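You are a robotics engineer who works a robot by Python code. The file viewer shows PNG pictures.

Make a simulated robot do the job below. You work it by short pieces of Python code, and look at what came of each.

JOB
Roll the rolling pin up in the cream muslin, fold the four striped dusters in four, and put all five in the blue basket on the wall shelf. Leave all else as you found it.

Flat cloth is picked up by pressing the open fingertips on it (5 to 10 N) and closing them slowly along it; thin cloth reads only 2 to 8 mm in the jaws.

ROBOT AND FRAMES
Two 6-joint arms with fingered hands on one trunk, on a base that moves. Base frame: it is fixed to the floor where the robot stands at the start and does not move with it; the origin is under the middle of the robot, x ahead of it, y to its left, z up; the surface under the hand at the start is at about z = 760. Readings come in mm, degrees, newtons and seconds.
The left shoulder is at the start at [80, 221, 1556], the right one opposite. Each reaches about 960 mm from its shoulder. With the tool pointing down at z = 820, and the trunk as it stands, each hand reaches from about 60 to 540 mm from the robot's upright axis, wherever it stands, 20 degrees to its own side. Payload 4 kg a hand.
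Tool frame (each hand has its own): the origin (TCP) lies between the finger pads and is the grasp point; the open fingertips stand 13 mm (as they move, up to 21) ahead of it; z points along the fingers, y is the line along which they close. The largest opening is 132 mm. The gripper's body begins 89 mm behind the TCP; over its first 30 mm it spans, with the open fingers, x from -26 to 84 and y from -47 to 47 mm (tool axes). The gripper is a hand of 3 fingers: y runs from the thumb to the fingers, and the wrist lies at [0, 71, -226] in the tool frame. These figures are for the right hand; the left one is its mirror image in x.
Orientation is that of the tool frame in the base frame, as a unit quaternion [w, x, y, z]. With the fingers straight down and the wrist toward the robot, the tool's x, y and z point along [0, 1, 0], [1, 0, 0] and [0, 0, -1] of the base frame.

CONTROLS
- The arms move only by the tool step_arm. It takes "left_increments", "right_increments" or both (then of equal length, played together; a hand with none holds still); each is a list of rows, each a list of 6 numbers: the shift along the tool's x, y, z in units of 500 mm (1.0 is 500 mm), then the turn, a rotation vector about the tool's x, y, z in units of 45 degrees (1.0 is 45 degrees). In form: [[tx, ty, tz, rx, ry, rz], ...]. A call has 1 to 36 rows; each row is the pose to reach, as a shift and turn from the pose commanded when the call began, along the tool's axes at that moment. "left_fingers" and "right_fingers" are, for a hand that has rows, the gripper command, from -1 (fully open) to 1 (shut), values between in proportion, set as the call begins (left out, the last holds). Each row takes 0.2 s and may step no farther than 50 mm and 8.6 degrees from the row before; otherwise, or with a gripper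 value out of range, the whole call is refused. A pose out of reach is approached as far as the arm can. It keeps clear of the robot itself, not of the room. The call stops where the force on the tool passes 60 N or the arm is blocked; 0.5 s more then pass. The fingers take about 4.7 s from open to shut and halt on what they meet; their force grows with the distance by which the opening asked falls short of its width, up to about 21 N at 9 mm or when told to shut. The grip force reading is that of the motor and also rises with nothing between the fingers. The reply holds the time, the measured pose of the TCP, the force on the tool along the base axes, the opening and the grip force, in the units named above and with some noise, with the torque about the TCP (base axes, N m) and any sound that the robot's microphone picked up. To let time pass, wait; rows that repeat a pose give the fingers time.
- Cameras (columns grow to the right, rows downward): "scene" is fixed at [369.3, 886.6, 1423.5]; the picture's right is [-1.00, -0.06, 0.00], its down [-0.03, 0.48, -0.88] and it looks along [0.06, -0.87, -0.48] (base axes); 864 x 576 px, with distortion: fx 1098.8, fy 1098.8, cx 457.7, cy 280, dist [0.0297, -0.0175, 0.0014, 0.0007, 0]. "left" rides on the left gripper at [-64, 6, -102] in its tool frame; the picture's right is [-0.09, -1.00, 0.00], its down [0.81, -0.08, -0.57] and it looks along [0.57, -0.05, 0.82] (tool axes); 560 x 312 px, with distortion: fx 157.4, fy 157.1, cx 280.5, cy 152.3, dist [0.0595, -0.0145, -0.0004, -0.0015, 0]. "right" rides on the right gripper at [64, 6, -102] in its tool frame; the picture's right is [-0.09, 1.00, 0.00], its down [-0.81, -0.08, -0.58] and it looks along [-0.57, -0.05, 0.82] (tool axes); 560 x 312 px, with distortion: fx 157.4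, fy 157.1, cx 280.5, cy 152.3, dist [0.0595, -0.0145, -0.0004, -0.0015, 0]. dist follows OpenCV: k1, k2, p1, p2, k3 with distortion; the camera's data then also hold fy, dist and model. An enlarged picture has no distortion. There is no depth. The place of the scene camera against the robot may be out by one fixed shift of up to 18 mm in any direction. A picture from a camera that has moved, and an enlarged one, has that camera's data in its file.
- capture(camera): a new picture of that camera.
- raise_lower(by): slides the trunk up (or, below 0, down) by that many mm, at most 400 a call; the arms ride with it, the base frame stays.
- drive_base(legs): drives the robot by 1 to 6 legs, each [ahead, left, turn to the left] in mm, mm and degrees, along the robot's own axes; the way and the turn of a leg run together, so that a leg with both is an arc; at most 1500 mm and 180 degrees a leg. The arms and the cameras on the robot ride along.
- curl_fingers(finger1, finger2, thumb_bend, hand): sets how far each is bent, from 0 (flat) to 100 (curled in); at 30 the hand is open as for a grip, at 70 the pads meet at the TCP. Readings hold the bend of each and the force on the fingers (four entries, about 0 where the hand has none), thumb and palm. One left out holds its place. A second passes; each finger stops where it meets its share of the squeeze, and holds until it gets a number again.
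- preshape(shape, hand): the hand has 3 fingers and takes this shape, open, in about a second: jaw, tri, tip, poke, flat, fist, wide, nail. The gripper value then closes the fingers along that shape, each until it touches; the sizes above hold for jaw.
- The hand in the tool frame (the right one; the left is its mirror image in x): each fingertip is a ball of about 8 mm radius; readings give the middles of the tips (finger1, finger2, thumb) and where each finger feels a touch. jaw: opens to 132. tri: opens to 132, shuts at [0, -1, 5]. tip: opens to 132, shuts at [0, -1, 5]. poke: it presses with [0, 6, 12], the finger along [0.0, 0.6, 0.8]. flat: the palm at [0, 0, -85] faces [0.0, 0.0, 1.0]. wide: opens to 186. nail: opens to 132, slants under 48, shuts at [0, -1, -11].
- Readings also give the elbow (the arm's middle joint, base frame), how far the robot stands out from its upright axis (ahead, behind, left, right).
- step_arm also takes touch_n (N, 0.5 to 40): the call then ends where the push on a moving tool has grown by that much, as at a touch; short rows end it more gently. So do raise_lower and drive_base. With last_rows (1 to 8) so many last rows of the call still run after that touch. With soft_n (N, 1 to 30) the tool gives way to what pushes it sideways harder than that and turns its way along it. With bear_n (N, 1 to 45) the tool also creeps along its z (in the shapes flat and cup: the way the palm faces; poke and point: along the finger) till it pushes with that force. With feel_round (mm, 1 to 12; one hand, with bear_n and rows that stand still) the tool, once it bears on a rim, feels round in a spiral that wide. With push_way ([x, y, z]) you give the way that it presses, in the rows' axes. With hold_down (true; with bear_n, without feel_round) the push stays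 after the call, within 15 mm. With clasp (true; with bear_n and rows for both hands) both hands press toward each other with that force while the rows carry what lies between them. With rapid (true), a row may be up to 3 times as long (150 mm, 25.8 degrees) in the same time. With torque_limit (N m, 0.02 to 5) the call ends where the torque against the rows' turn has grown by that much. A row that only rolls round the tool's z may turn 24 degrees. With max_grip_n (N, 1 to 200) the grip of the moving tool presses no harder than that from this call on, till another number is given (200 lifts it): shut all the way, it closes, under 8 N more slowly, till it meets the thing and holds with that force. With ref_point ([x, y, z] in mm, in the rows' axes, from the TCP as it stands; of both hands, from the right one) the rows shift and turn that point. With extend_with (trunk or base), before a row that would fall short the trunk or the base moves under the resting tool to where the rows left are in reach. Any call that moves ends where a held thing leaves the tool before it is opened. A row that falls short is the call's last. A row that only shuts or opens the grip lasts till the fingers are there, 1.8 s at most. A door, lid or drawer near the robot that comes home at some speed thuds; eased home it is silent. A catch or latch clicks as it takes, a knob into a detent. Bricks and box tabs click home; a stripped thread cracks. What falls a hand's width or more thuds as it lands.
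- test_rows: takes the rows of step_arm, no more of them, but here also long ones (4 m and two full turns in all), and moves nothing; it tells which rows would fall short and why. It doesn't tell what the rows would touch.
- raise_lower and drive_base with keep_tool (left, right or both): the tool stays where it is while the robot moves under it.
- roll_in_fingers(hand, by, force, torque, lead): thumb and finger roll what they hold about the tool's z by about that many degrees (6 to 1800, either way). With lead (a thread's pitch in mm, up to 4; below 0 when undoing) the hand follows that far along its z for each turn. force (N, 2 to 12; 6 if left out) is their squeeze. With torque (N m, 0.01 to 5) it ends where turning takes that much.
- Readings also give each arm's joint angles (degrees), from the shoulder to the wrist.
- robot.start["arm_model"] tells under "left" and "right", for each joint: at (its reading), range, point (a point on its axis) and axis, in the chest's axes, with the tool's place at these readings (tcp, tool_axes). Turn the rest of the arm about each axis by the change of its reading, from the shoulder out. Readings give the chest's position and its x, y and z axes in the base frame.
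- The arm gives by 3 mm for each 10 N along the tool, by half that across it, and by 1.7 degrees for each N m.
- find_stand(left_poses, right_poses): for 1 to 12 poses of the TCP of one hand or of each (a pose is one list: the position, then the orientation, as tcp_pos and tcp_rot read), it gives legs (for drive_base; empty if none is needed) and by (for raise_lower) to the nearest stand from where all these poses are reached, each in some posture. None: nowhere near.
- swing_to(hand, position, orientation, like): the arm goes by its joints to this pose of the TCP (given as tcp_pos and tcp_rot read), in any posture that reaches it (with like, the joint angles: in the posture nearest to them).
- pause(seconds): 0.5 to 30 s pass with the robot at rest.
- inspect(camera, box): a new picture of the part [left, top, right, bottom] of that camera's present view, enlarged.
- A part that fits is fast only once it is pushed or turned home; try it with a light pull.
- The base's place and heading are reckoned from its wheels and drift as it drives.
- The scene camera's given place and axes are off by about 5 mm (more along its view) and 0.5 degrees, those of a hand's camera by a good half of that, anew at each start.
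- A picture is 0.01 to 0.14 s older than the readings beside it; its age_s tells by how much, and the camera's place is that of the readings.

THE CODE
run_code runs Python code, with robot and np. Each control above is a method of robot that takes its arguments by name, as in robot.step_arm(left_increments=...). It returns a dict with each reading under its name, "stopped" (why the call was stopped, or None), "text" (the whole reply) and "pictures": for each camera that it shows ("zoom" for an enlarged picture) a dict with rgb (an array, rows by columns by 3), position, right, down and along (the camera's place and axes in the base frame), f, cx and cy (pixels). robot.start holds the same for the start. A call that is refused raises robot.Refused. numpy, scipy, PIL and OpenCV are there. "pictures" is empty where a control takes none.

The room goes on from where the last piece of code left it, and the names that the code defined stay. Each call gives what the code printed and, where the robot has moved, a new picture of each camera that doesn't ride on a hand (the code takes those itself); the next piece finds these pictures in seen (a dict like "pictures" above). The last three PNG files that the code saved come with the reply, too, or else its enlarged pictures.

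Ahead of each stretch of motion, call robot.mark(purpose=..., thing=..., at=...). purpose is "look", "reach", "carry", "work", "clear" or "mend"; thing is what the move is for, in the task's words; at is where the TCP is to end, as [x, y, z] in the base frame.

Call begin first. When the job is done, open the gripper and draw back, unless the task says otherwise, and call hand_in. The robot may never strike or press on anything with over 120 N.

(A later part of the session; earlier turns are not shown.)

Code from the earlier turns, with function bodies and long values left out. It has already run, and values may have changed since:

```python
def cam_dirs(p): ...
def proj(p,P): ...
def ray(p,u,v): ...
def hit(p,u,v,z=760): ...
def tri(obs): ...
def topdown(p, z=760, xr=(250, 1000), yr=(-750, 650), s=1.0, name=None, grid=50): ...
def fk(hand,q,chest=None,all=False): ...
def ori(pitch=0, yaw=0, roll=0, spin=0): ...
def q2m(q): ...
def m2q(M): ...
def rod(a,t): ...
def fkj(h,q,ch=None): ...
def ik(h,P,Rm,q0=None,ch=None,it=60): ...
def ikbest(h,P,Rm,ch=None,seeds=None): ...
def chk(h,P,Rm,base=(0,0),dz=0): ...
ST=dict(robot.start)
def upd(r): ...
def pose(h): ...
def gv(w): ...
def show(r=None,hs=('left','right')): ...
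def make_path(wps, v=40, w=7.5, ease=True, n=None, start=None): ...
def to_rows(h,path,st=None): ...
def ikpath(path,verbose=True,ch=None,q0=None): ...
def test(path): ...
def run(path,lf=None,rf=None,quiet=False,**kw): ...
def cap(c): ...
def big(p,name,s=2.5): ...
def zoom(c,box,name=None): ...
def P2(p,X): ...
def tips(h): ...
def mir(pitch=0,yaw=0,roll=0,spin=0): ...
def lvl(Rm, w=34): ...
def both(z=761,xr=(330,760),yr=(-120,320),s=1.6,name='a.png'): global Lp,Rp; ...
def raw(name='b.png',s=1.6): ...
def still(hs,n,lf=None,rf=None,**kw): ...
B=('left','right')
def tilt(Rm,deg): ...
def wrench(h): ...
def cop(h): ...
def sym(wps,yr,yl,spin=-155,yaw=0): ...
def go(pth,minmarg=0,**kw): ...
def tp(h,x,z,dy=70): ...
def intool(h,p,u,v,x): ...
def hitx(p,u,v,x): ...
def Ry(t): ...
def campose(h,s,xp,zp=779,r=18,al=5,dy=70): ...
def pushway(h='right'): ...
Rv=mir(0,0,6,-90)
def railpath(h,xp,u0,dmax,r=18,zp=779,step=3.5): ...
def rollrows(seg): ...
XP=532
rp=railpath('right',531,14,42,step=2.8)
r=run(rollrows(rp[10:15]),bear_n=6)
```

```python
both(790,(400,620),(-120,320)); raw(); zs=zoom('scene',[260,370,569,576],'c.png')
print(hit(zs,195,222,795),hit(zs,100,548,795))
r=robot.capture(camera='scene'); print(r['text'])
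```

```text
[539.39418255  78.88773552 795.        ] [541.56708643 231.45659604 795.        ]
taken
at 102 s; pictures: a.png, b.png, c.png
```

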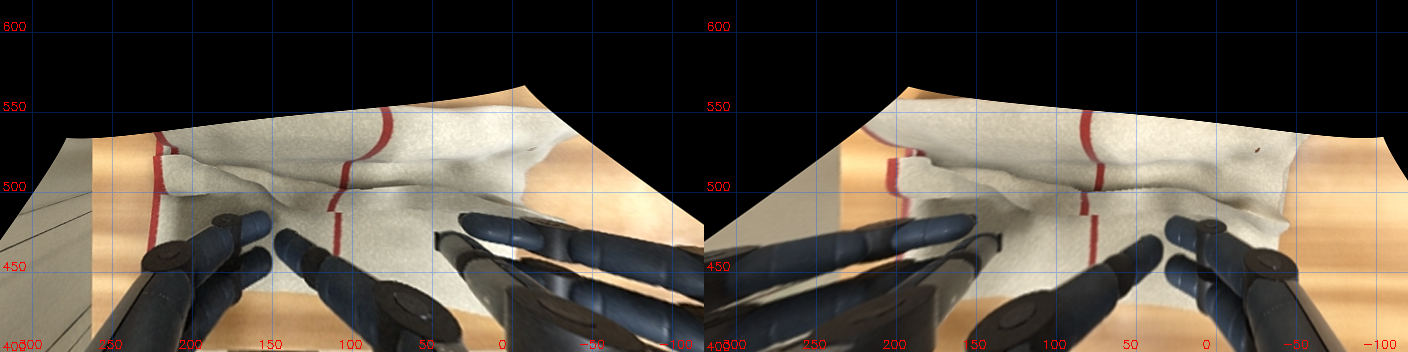

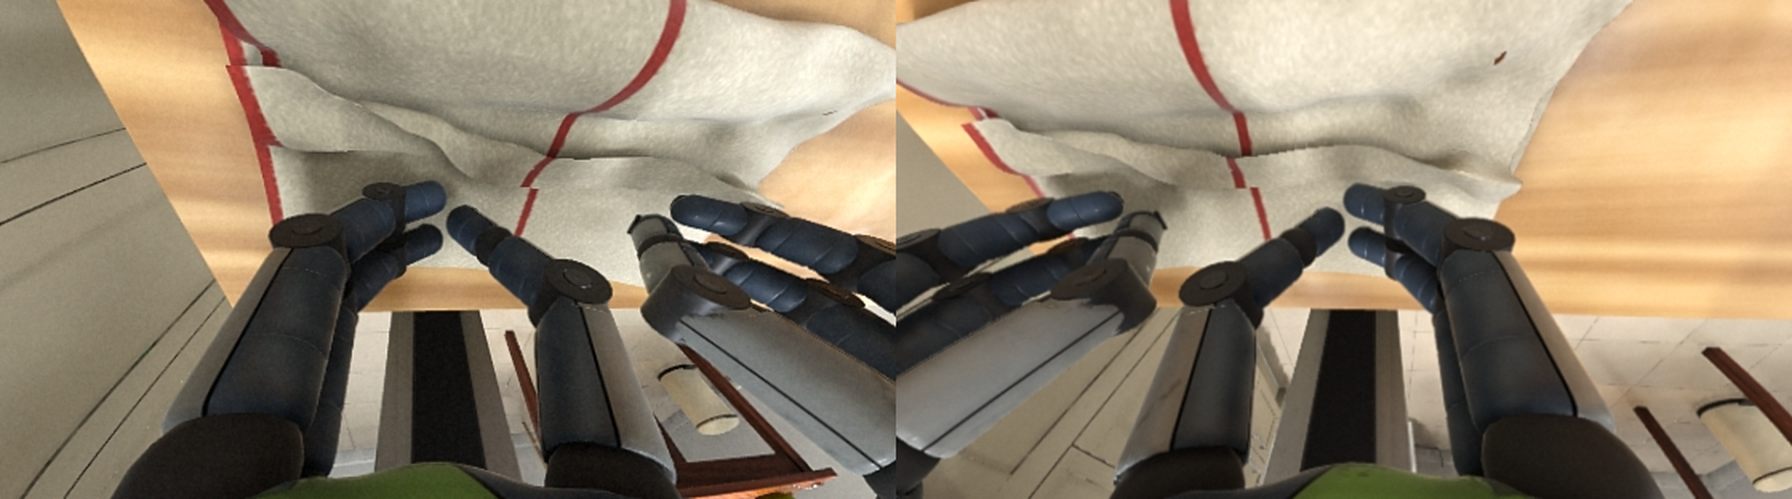

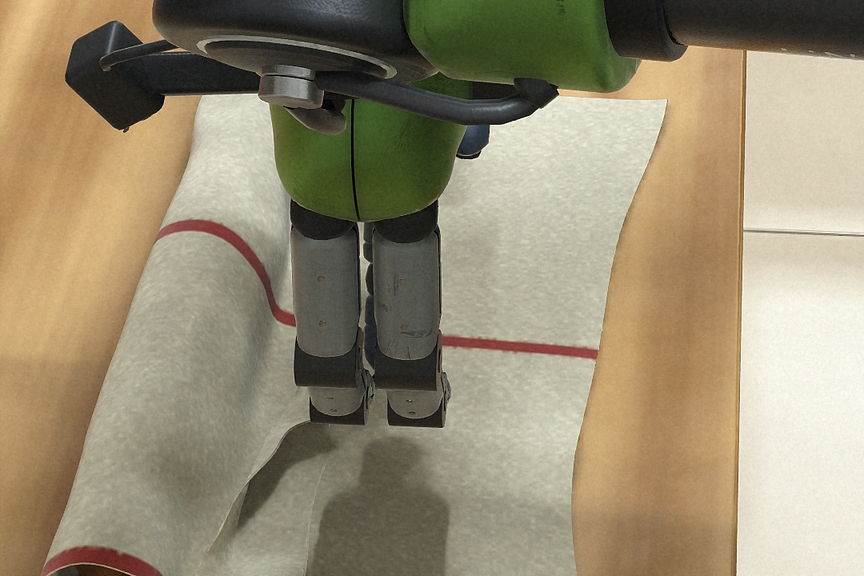

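```python
def land(hs,xp,ztop,u=16,lift=9):
    # step the fingertips back onto the top of the roll
    w={}
    for h in hs:
        P=pose(h)[0]; zz=max(P[2],ztop)+lift
        w[h]=[([P[0]+0.15*(xp+u-P[0]),P[1],zz],Rv[h]),(tp(h,xp+u-2,zz,59),Rv[h]),(tp(h,xp+u,ztop+1.5,59),Rv[h])]
    r=run(make_path(w,v=12,ease=False),quiet=True)
    for k in range(3):
        args={h+'_increments':[[0.]*6]*2 for h in hs}
        r=upd(robot.step_arm(**args,bear_n=6))
        if all(ST[h+'_ft_force'][2]>3 for h in hs): break
    show(r,B)
def stroke(dx,n=None,dz=0):
    n=n or int(round(dx/6))
    pth={h:[(pose(h)[0]+[-dx*i/n,0,dz*i/n],pose(h)[1]) for i in range(1,n+1)] for h in B}
    r=run(pth,bear_n=6)
    for h in B: print('   ',ST[h+'_fingertips'])
def look():
    x=pose('right')[0][0]
    both(785,(int(x-90),int(x+90)),(-120,320)); raw(); return zoom('scene',[260,370,569,576],'c.png')
robot.mark(purpose='mend',thing='rolling pin in the muslin',at=[555,30,806])
land(B,539,806,u=15,lift=10)
robot.mark(purpose='work',thing='rolling pin in the muslin',at=[505,30,806])
if all(ST[h+'_ft_force'][2]>3 for h in B): stroke(50)
zs=look()
```

```text
t 105.5 stopped: None | base [29.3, 90.3, 0.3] chest [35.5, 91.2, 1456.2]
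  left [554.0, 147.6, 805.5] F [0.4, 1.2, 4.8] w 6.0 gf 0.0 ff [0.0, 0.0, 0.0, 0.0, 0.1, 0.1] q [ -9  11  73  46 -80  92]
  right [554.4, 30.4, 805.3] F [0.9, -0.9, 3.2] w 5.5 gf 0.0 ff [0.1, 0.1, 0.1, 0.0, 0.0, 0.1] q [ -8  11  74  46 -80  92]
t 107.8 stopped: None | base [29.3, 90.3, 0.3] chest [34.2, 91.4, 1456.1]
  left [504.9, 147.5, 805.2] F [0.7, 2.0, 7.8] w 3.8 gf 0.1 ff [0.1, 0.0, 0.1, 0.0, 0.1, 0.0] q [-10   3  83  46 -80  94]
  right [505.0, 30.3, 805.8] F [1.1, -0.1, 5.8] w 4.2 gf 0.0 ff [0.1, 0.0, 0.0, 0.0, 0.0, 0.1] q [ -9   3  84  46 -80  94]
    [[-11.7, 6.2, 3.5], [11.5, 8.9, 5.4], [-0.2, -9.1, 4.8]]
    [[11.3, 5.9, 3.8], [-12.5, 8.1, 4.9], [0.0, -8.6, 3.9]]
at 109 s; pictures: scene, a.png, b.png, c.png
```

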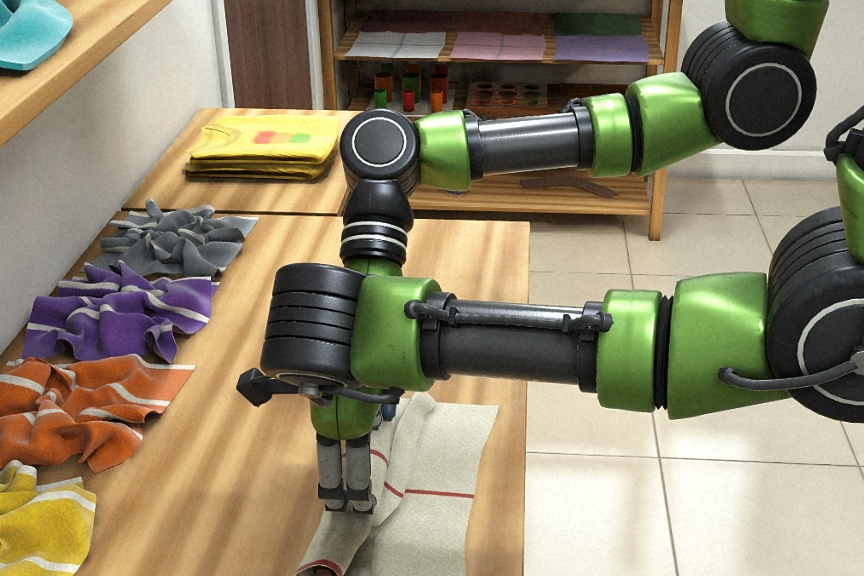

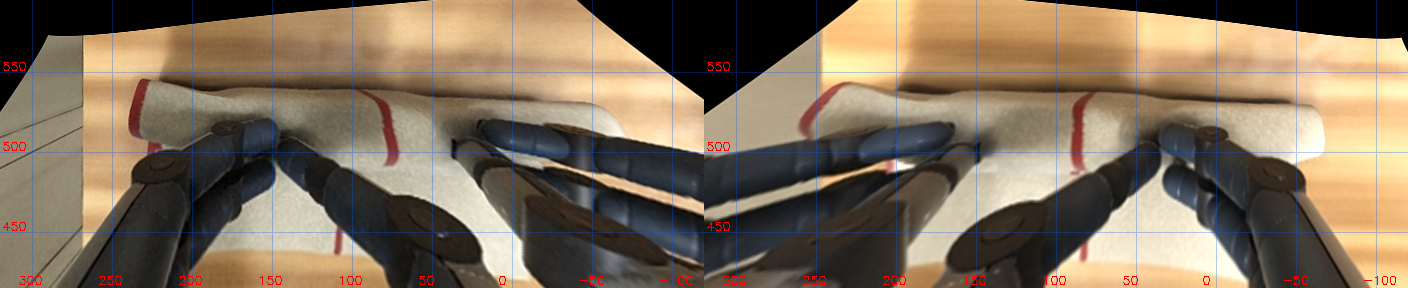

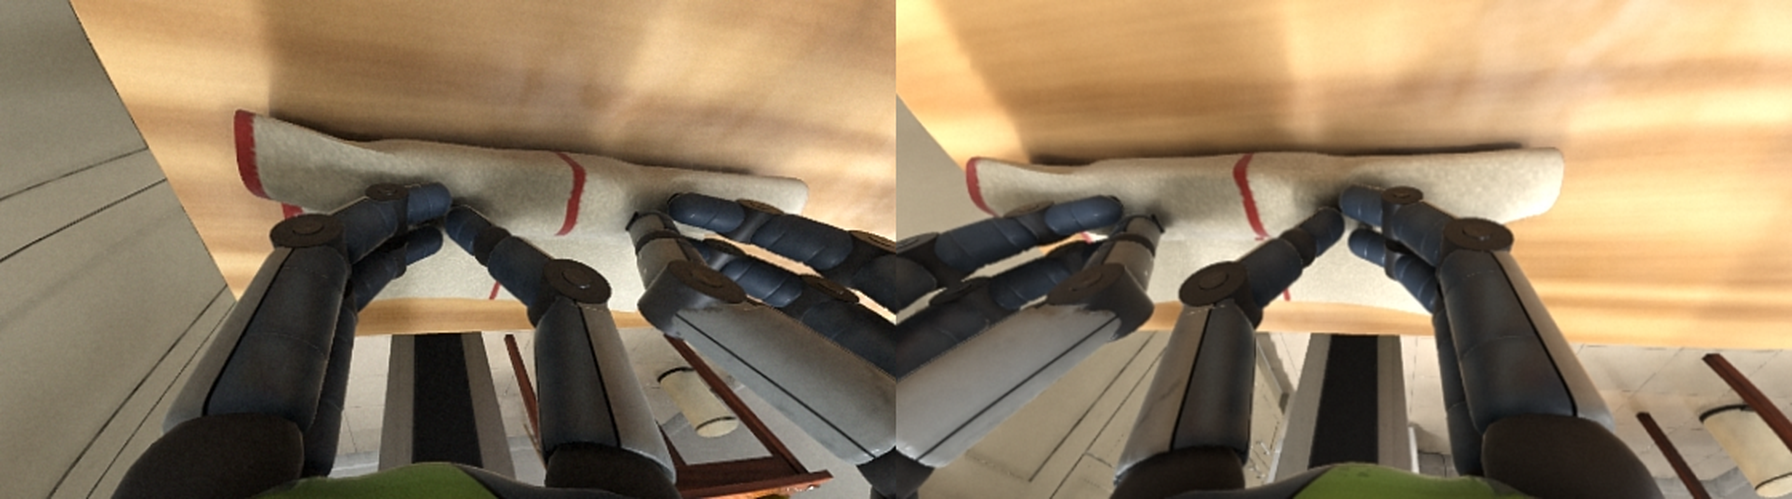

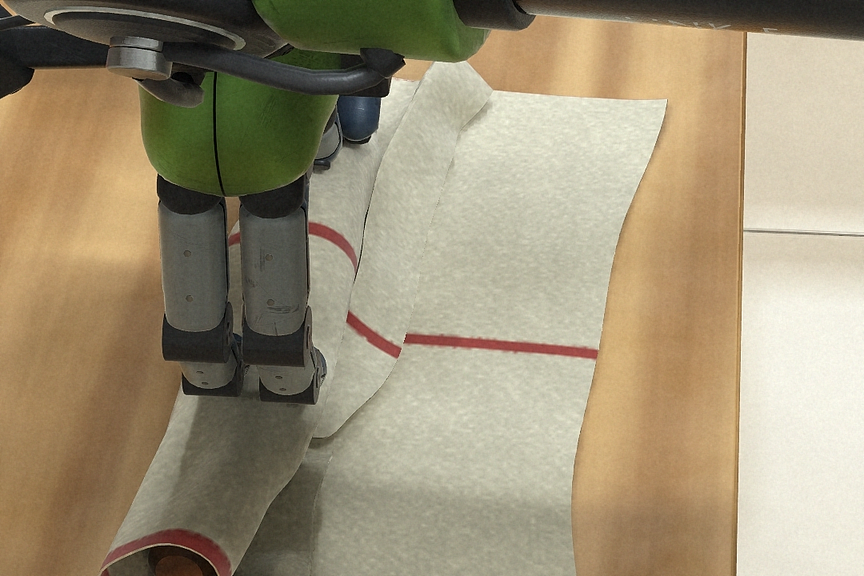

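```python
land(('left',),517,806,u=15,lift=8)
land(('right',),515,806,u=15,lift=8)
if all(ST[h+'_ft_force'][2]>2.5 for h in B): stroke(50)
zs=look()
```

```text
t 113.7 stopped: None | base [29.3, 90.3, 0.3] chest [35.2, 91.4, 1456.1]
  left [529.1, 147.4, 805.9] F [0.2, 1.3, 4.6] w 5.5 gf 0.1 ff [0.0, 0.0, 0.0, 0.1, 0.0, 0.1] q [-10   7  78  46 -80  94]
  right [504.7, 30.7, 806.4] F [0.6, 0.5, 1.9] w 5.0 gf 0.0 ff [0.0, 0.0, 0.1, 0.0, 0.1, 0.0] q [ -9   3  84  46 -80  94]
t 116.8 stopped: None | base [29.3, 90.3, 0.3] chest [35.7, 91.1, 1456.1]
  left [529.4, 147.1, 806.7] F [0.0, 0.4, 1.3] w 5.5 gf 0.1 ff [0.1, 0.0, 0.0, 0.1, 0.1, 0.0] q [-10   7  79  46 -80  94]
  right [527.9, 29.9, 805.0] F [1.1, -0.8, 3.1] w 5.5 gf 0.1 ff [0.0, 0.1, 0.0, 0.0, 0.0, 0.1] q [ -9   6  79  46 -80  93]
at 118 s; pictures: scene, a.png, b.png, c.png
```

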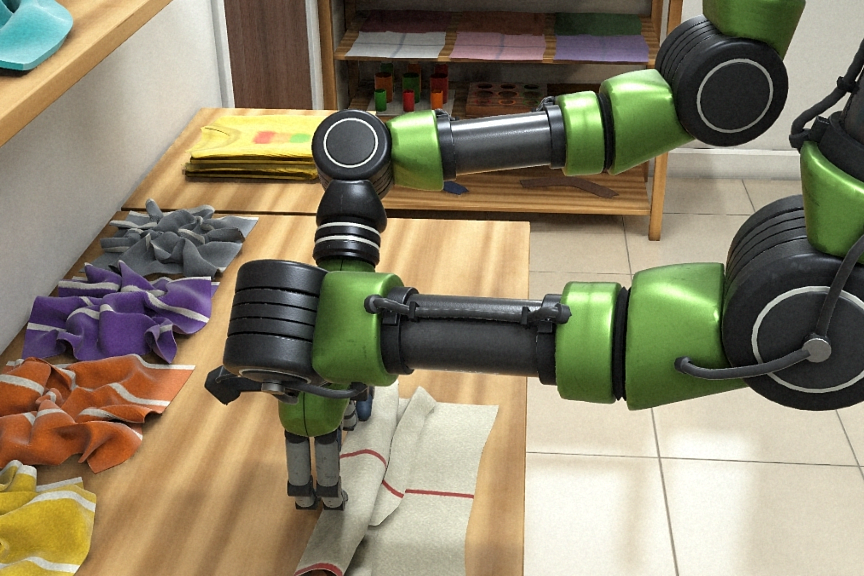

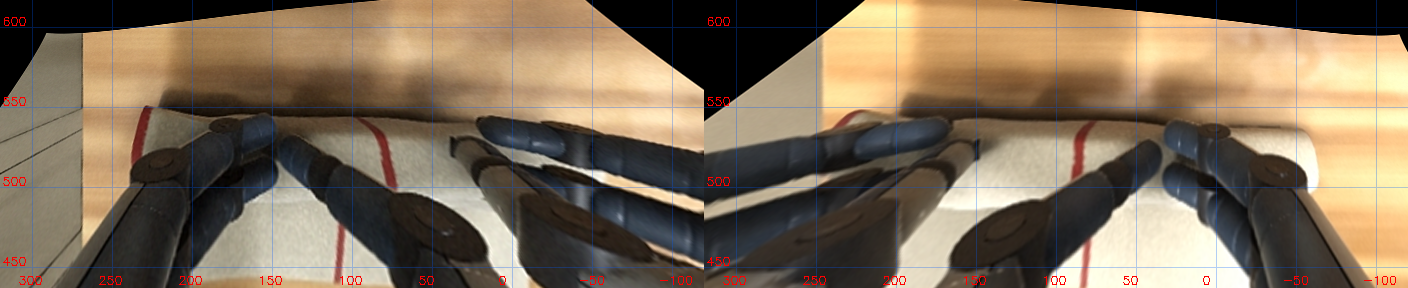

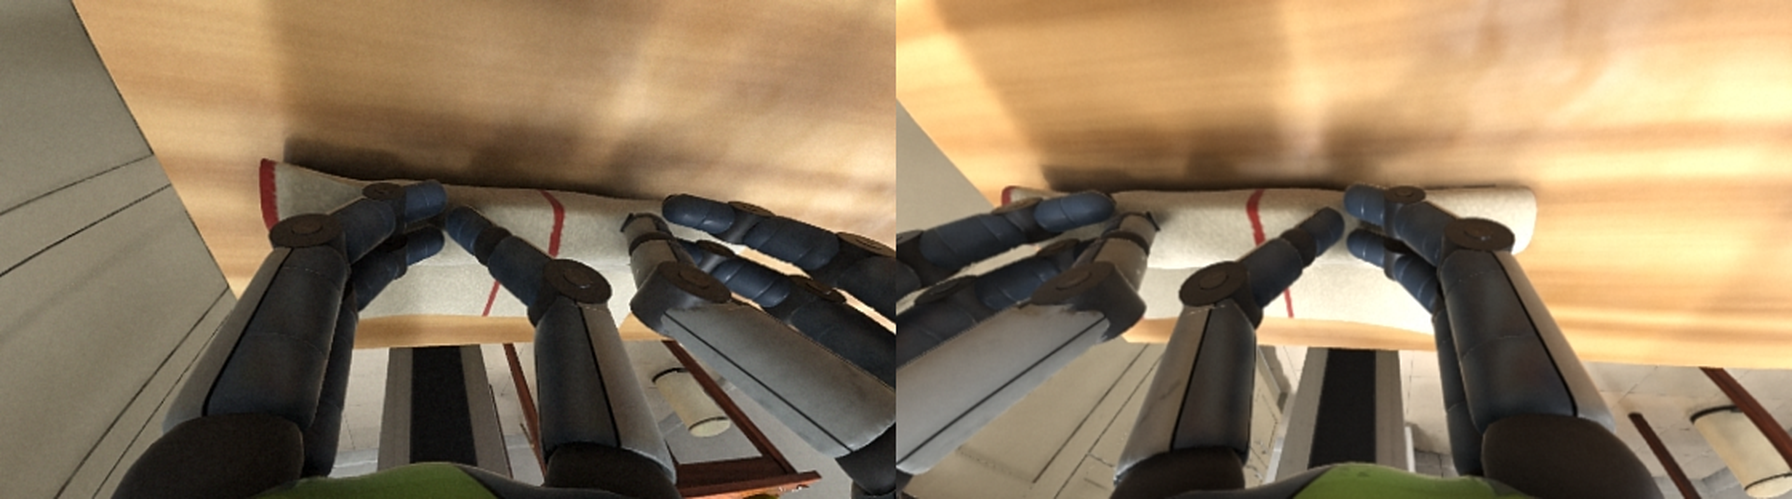

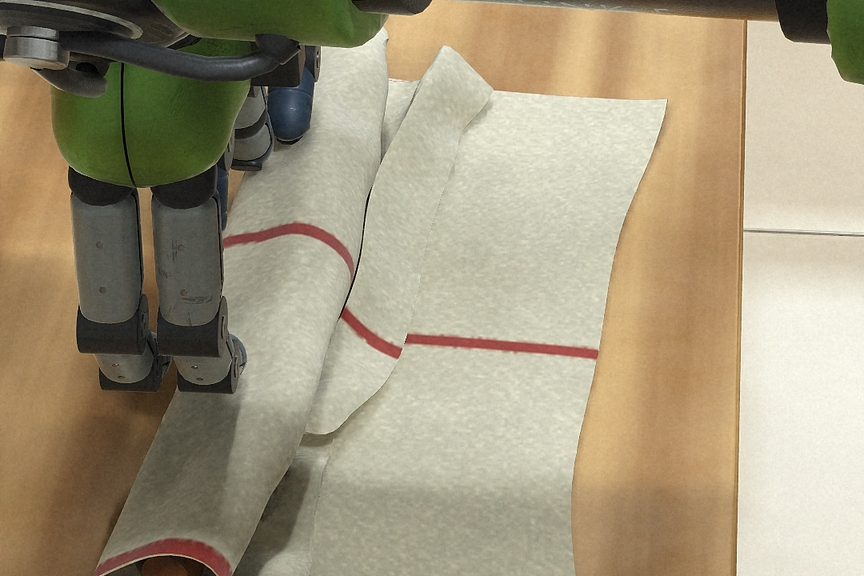

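```python
def stroke(dx,n=None,dz=0):
    n=n or int(round(dx/6))
    fr=[0,0.5/n]+[i/n for i in range(1,n+1)]
    pth={h:[(pose(h)[0]+[-dx*f,0,dz*f-0.7],pose(h)[1]) for f in fr] for h in B}
    r=run(pth,bear_n=6)
    for h in B: print('   ',ST[h+'_fingertips'])
stroke(43)
zs=look()
```

```text
t 122.3 stopped: None | base [29.3, 90.3, 0.3] chest [33.9, 91.7, 1456.1]
  left [487.0, 147.5, 806.4] F [0.9, 1.5, 6.2] w 5.0 gf 0.7 ff [0.1, 0.1, 0.0, 0.0, 0.3, 0.0] q [-11   0  86  46 -80  95]
  right [485.4, 31.7, 806.3] F [0.7, 2.0, 9.5] w 5.5 gf 0.1 ff [0.0, 0.0, 0.0, 0.0, 0.0, 0.1] q [-10   0  87  46 -80  94]
    [[-11.9, 6.5, 3.8], [13.0, 7.9, 5.7], [0.6, -10.4, 3.4]]
    [[11.4, 8.0, 5.1], [-11.6, 5.0, 3.8], [0.0, -8.6, 3.9]]
at 122 s; pictures: scene, a.png, b.png, c.png
```

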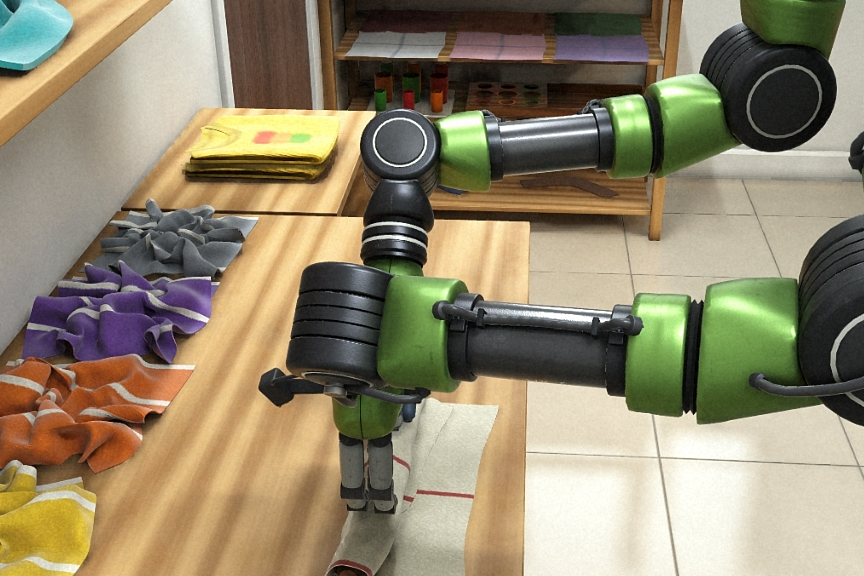

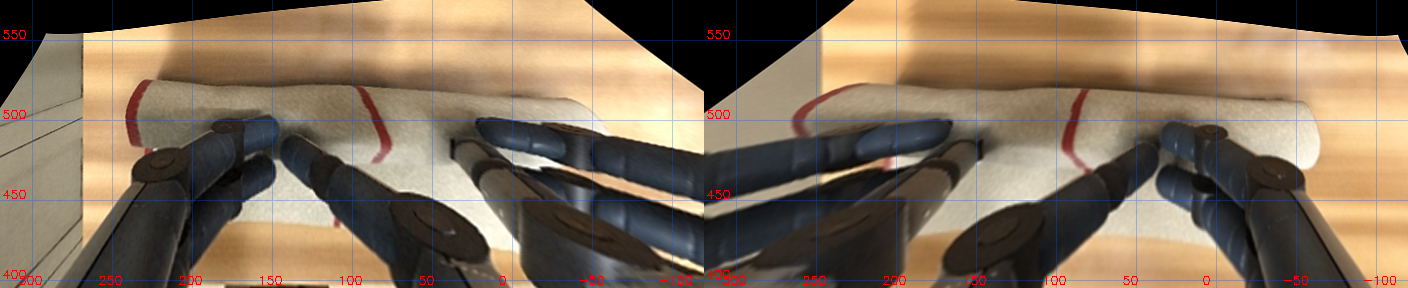

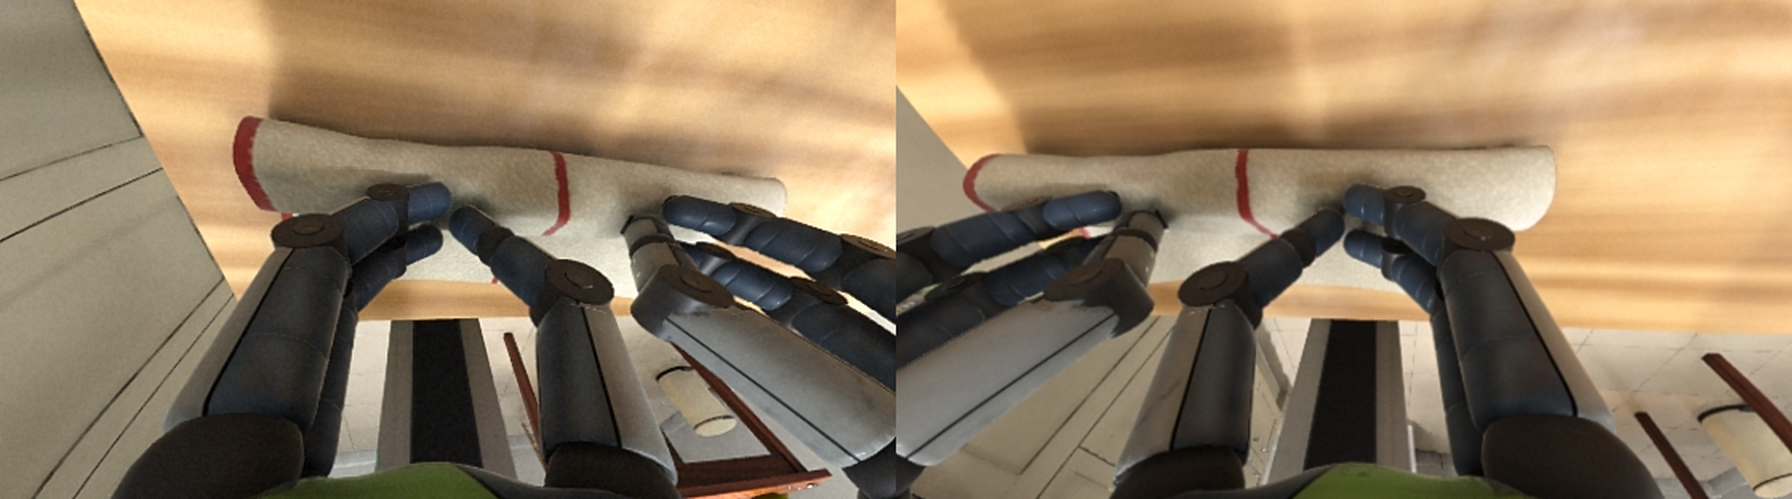

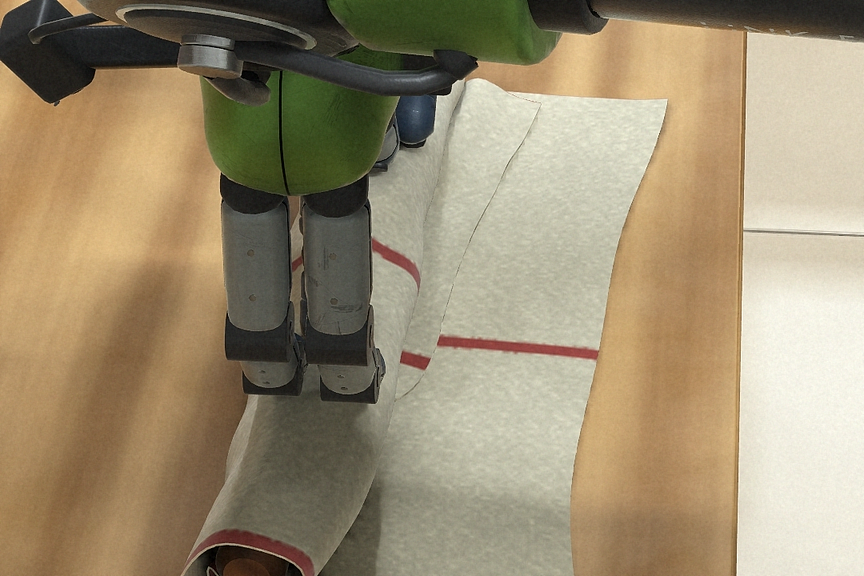

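```python
robot.mark(purpose='mend',thing='rolling pin in the muslin',at=[605,30,806])
def stroke2(dl,dr,n=None):
    n=n or int(round(max(abs(dl),abs(dr))/7))
    fr=[0.25/n]+[i/n for i in range(1,n+1)]; d={'left':dl,'right':dr}
    pth={h:[(pose(h)[0]+[d[h]*f,0,-0.5],pose(h)[1]) for f in fr] for h in B}
    r=run(pth,bear_n=6)
    for h in B: print('   ',ST[h+'_fingertips'])
def hop(xl,xr,ztop=806,lift=7):
    X={'left':xl,'right':xr}; pth={}
    for h in B:
        P=pose(h)[0]; zz=max(P[2],ztop)+lift; y=tp(h,0,0,59)[1]
        pth[h]=[(np.array([P[0]+f*(X[h]-P[0]),y,z]),Rv[h]) for f,z in ((0.0,zz),(0.45,zz+1),(0.95,zz),(1,ztop+1.5),(1,ztop-1.5))]
    return run(pth)
stroke2(42,47)
zs=look()
```

```text
t 124.4 stopped: stopped in row 8 (left hand): the held thing left the tool; the commanded pose is now the measured one | base [29.4, 90.3, 0.3] chest [35.4, 91.3, 1455.9]
  left [514.6, 147.3, 806.3] F [0.1, -0.1, 0.3] w 5.8 gf 0.1 ff [0.0, 0.1, 0.0, 0.1, 0.0, 0.1] q [-10   5  81  46 -80  94]
  right [515.9, 30.0, 806.3] F [0.5, 0.8, 1.7] w 5.5 gf 0.1 ff [0.1, 0.0, 0.0, 0.0, 0.0, 0.0] q [ -9   4  82  46 -81  93]
    [[-11.7, 8.0, 5.6], [12.1, 7.0, 4.6], [-0.3, -8.5, 3.7]]
    [[11.4, 8.0, 5.1], [-11.7, 6.0, 4.7], [0.0, -8.6, 3.9]]
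at 125 s; pictures: scene, a.png, b.png, c.png
```

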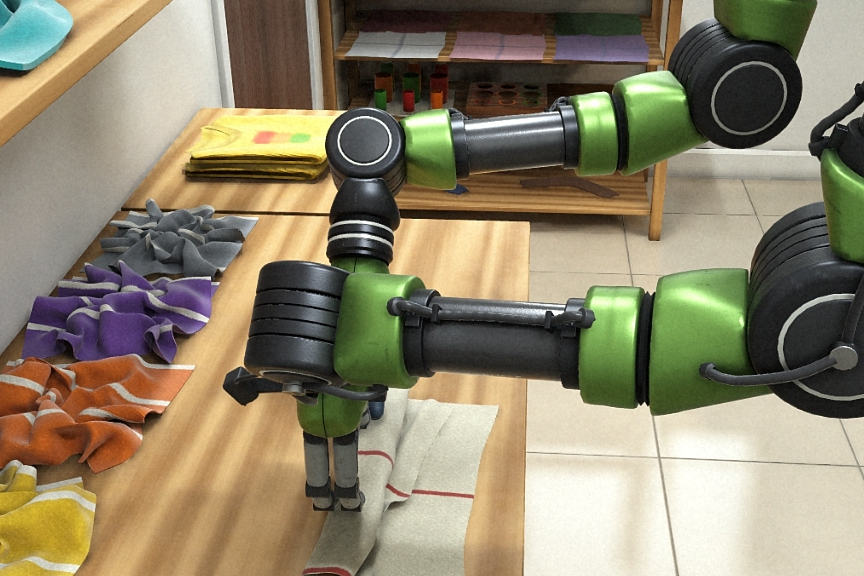

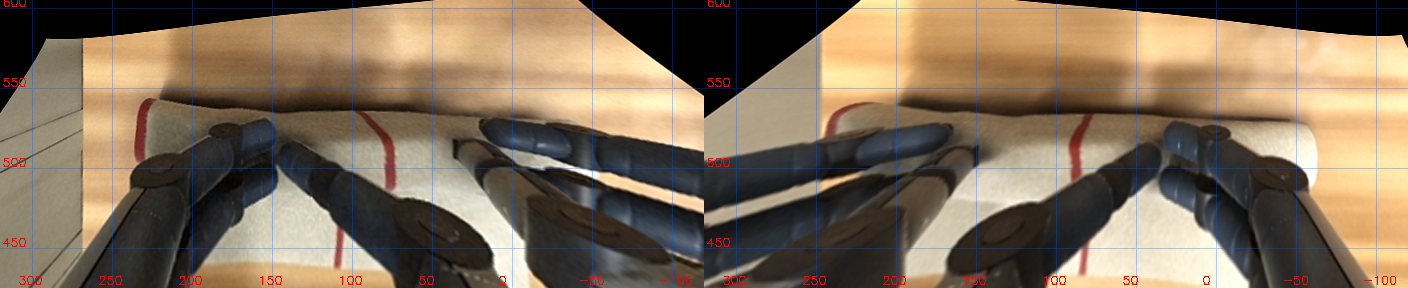

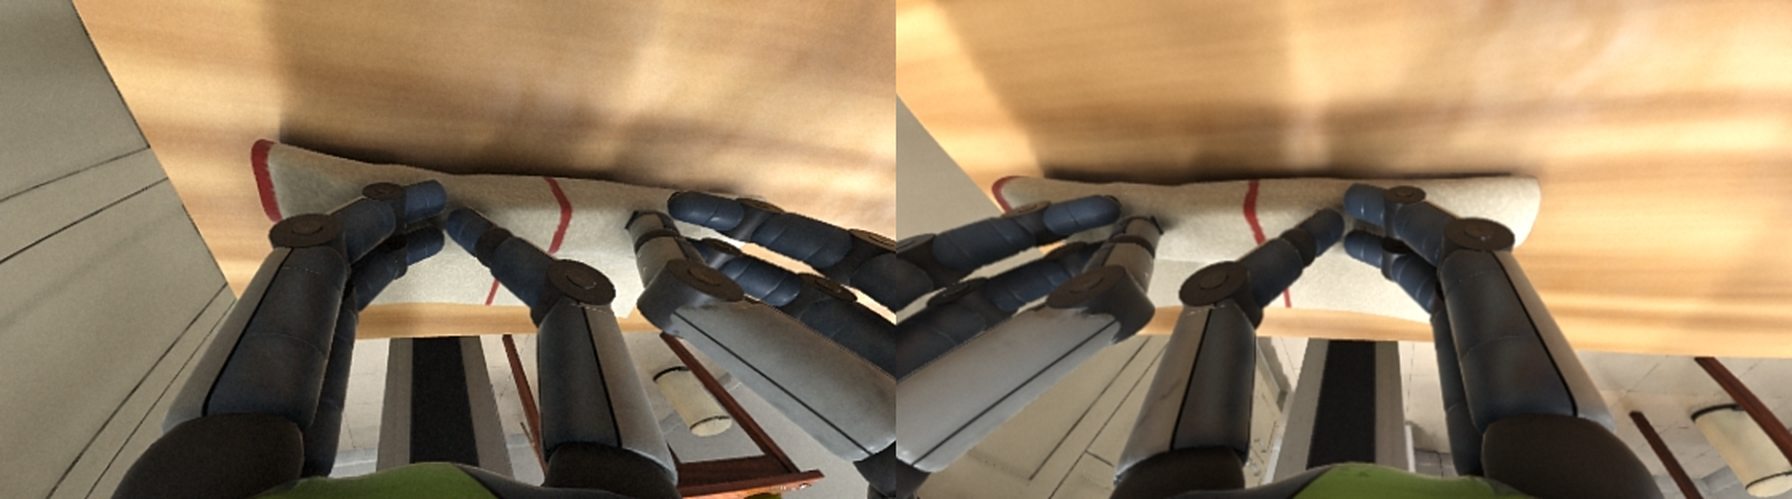

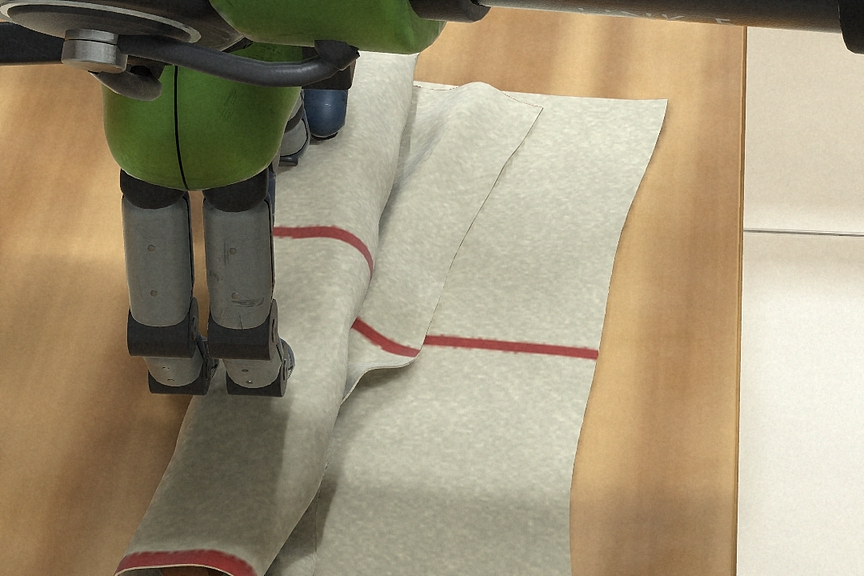

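```python
hop(501,496); stroke2(50,54)
zs=look()
```

```text
t 126.1 stopped: None | base [29.3, 90.3, 0.3] chest [36.0, 91.2, 1456.0]
  left [502.0, 147.7, 803.9] F [-0.3, 0.4, 0.1] w 5.8 gf 0.1 ff [0.0, 0.0, 0.0, 0.0, 0.0, 0.0] q [-10   3  83  46 -80  94]
  right [496.8, 29.8, 803.7] F [-0.2, 0.2, 0.7] w 5.5 gf 0.0 ff [0.1, 0.0, 0.0, 0.1, 0.0, 0.1] q [ -9   2  85  46 -80  94]
t 128.4 stopped: None | base [29.3, 90.3, 0.3] chest [36.5, 91.2, 1456.0]
  left [551.6, 146.2, 787.7] F [-1.0, 0.0, 0.6] w 5.8 gf 0.1 ff [0.0, 0.0, 0.0, 0.0, 0.1, 0.0] q [ -9  11  70  47 -77  90]
  right [550.4, 30.9, 791.9] F [-0.4, 0.0, 0.6] w 5.5 gf 0.1 ff [0.0, 0.1, 0.1, 0.0, 0.0, 0.0] q [ -8  10  72  47 -78  90]
    [[-11.7, 8.0, 5.6], [11.6, 7.9, 6.3], [-0.8, -8.6, 3.2]]
    [[11.4, 8.0, 5.1], [-11.6, 8.1, 4.9], [0.0, -8.6, 3.9]]
at 128 s; pictures: scene, a.png, b.png, c.png
```

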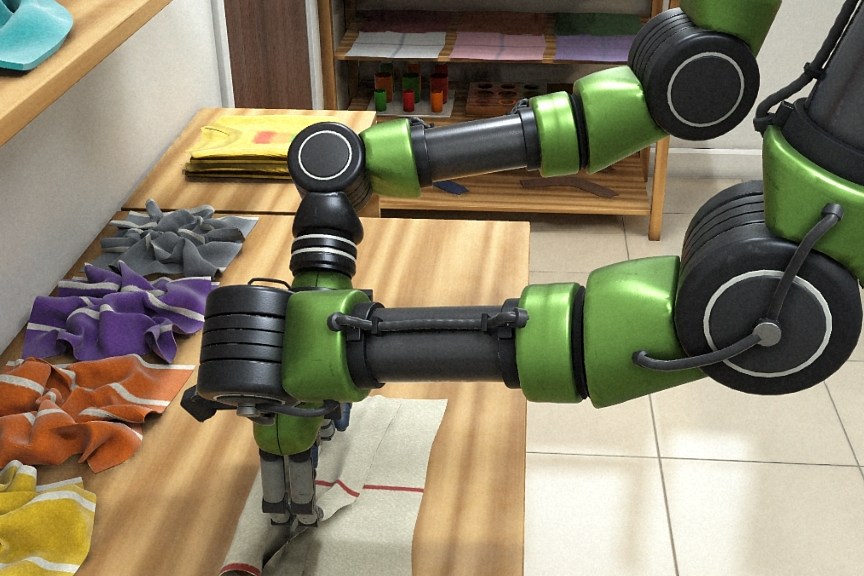

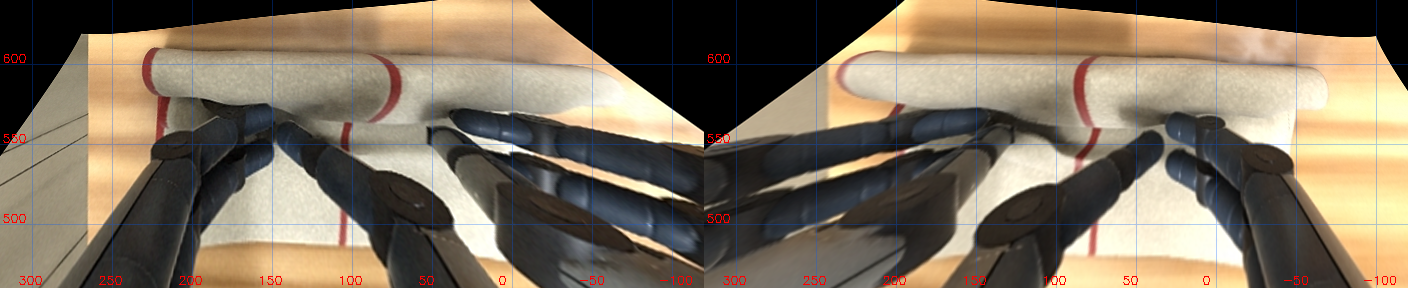

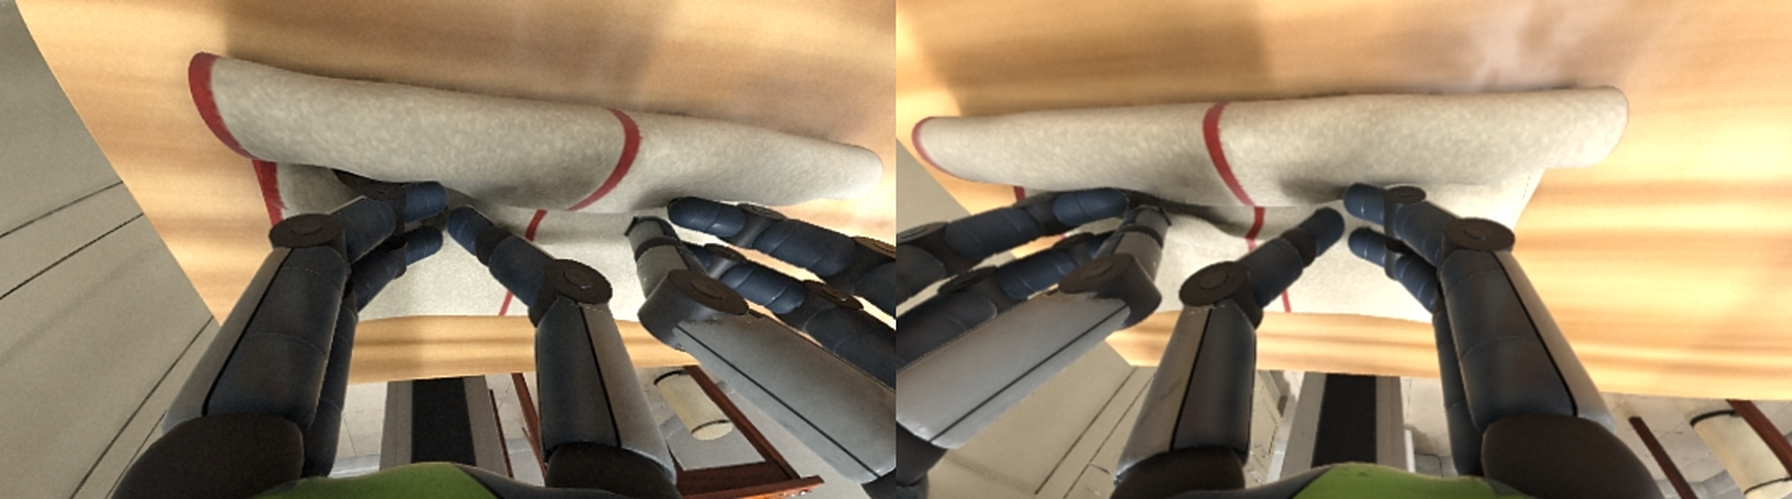

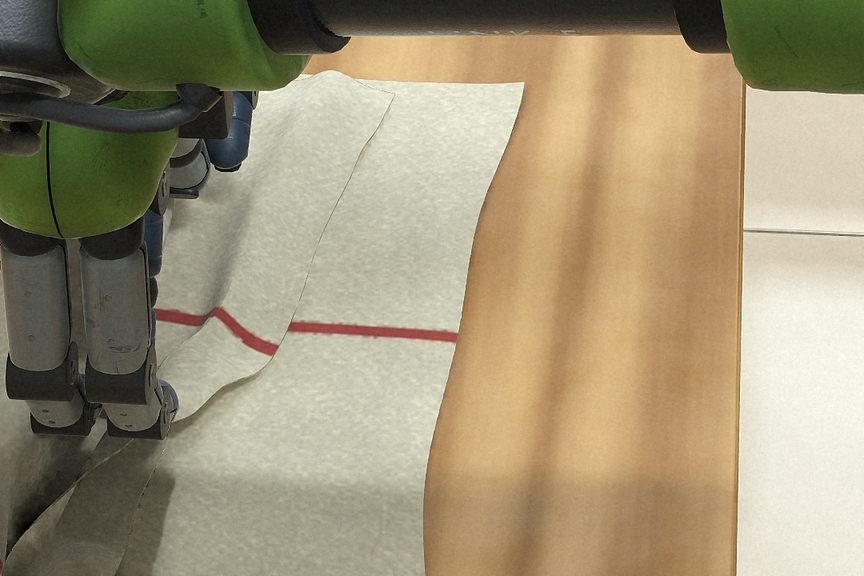

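```python
def land2(xl,xr,ztop=806,lift=8):
    X={'left':xl,'right':xr}; pth={}
    for h in B:
        P=pose(h)[0]; zz=ztop+lift; y=tp(h,0,0,59)[1]
        pre=[(np.array([P[0]-1,y,(P[2]+zz)/2]),Rv[h])] if min(pose(k)[0][2] for k in B)<800 else []
        pth[h]=pre+[(np.array([P[0]+f*(X[h]-P[0]),y,z]),Rv[h]) for f,z in ((0.0,zz),(0.5,zz+1),(1,zz-1),(1,ztop+1.5))]
    r=run(pth,quiet=True)
    for k in range(2):
        r=upd(robot.step_arm(**{h+'_increments':[[0.]*6]*2 for h in B},bear_n=6))
        if all(ST[h+'_ft_force'][2]>2.5 for h in B): break
    show(r,B); return all(ST[h+'_ft_force'][2]>2.5 for h in B)
def look():
    x=pose('right')[0][0]
    both(785,(int(x-100),int(x+80)),(-120,320)); raw(); return zoom('scene',[180,370,489,576],'c.png')
if land2(578,575): stroke2(42,44)
zs=look()
```

```text
t 131.4 stopped: None | base [29.3, 90.3, 0.3] chest [36.3, 91.2, 1456.0]
  left [561.9, 147.0, 805.7] F [-0.1, 0.0, 0.2] w 5.8 gf 0.1 ff [0.1, 0.1, 0.0, 0.0, 0.0, 0.1] q [ -9  12  72  46 -79  92]
  right [559.2, 30.9, 806.1] F [0.2, 0.2, 0.9] w 5.5 gf 0.0 ff [0.0, 0.0, 0.1, 0.0, 0.0, 0.1] q [ -8  11  73  46 -80  92]
at 131 s; pictures: scene, a.png, b.png, c.png
```

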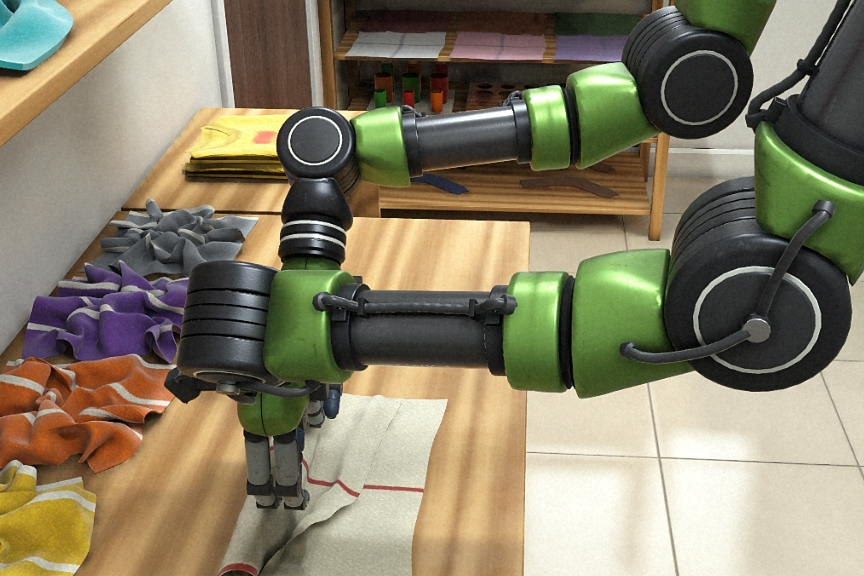

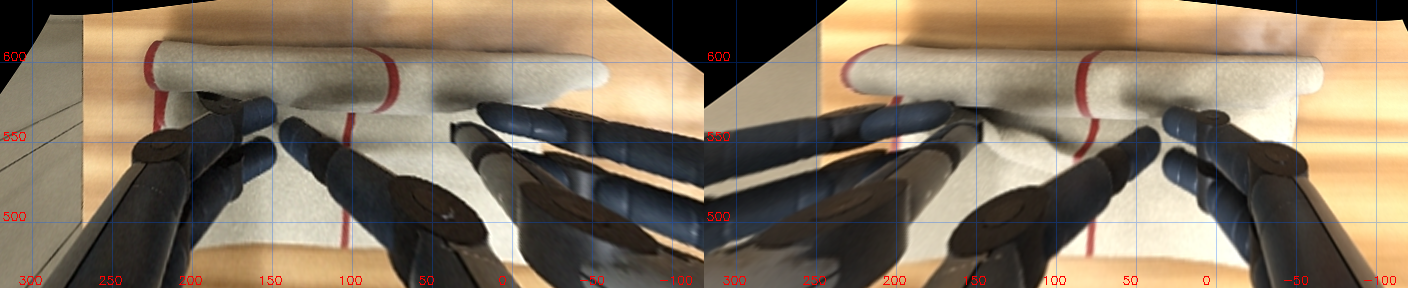

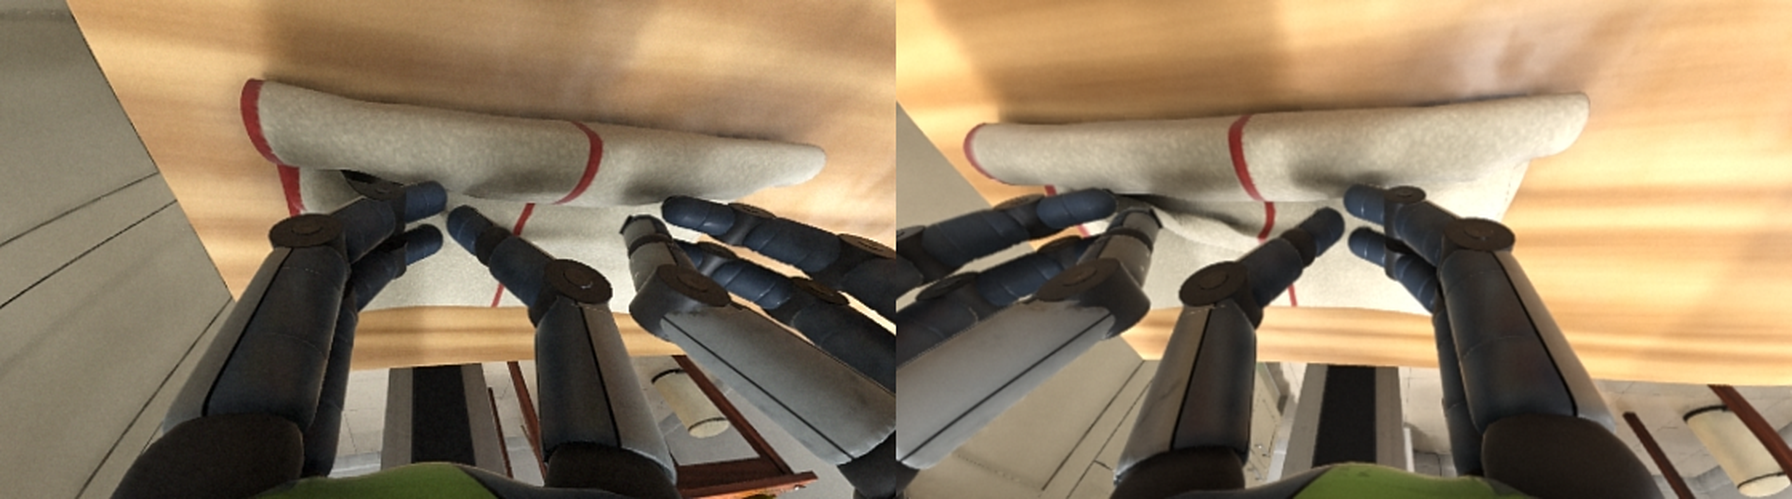

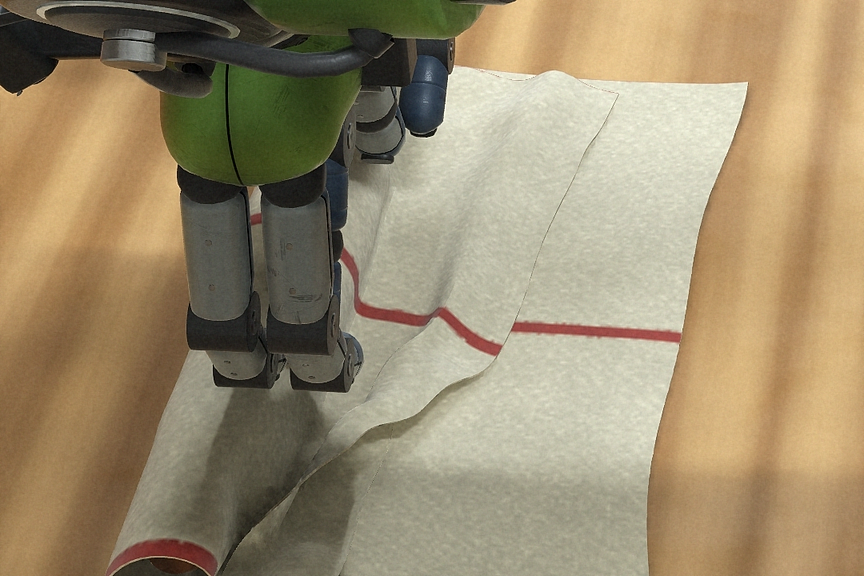

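```python
_run=run
def run(path,quiet=False,**kw):
    r=_run(path,quiet=quiet,**kw)
    if quiet and r['stopped']: print('STOP:',r['stopped'])
    return r
if land2(580,577): stroke2(42,44)
zs=look()
```

```text
t 133.6 stopped: None | base [29.3, 90.3, 0.3] chest [35.3, 91.1, 1456.3]
  left [580.8, 148.1, 805.2] F [0.4, 1.6, 6.2] w 4.6 gf 0.2 ff [0.1, 0.0, 0.0, 0.0, 0.1, 0.0] q [ -9  16  67  47 -78  90]
  right [577.8, 29.9, 806.6] F [0.3, -0.9, 4.7] w 5.0 gf 0.0 ff [0.0, 0.0, 0.1, 0.0, 0.0, 0.0] q [ -8  15  69  46 -79  91]
t 135.4 stopped: stopped in row 7 (right hand): the held thing left the tool; the commanded pose is now the measured one | base [29.4, 90.3, 0.3] chest [36.2, 91.2, 1455.9]
  left [607.6, 147.9, 805.2] F [0.3, 0.4, 2.7] w 5.7 gf 0.1 ff [0.0, 0.0, 0.0, 0.0, 0.0, 0.0] q [ -8  20  60  47 -78  88]
  right [605.2, 29.8, 806.3] F [0.5, 0.3, 3.0] w 5.1 gf 0.1 ff [0.0, 0.0, 0.0, 0.0, 0.0, 0.0] q [ -8  20  62  46 -78  89]
    [[-11.5, 7.6, 5.3], [11.8, 5.7, 3.0], [-0.8, -8.6, 3.2]]
    [[12.6, 8.5, 4.9], [-11.8, 7.4, 4.3], [0.0, -8.6, 3.9]]
at 136 s; pictures: scene, a.png, b.png, c.png
```

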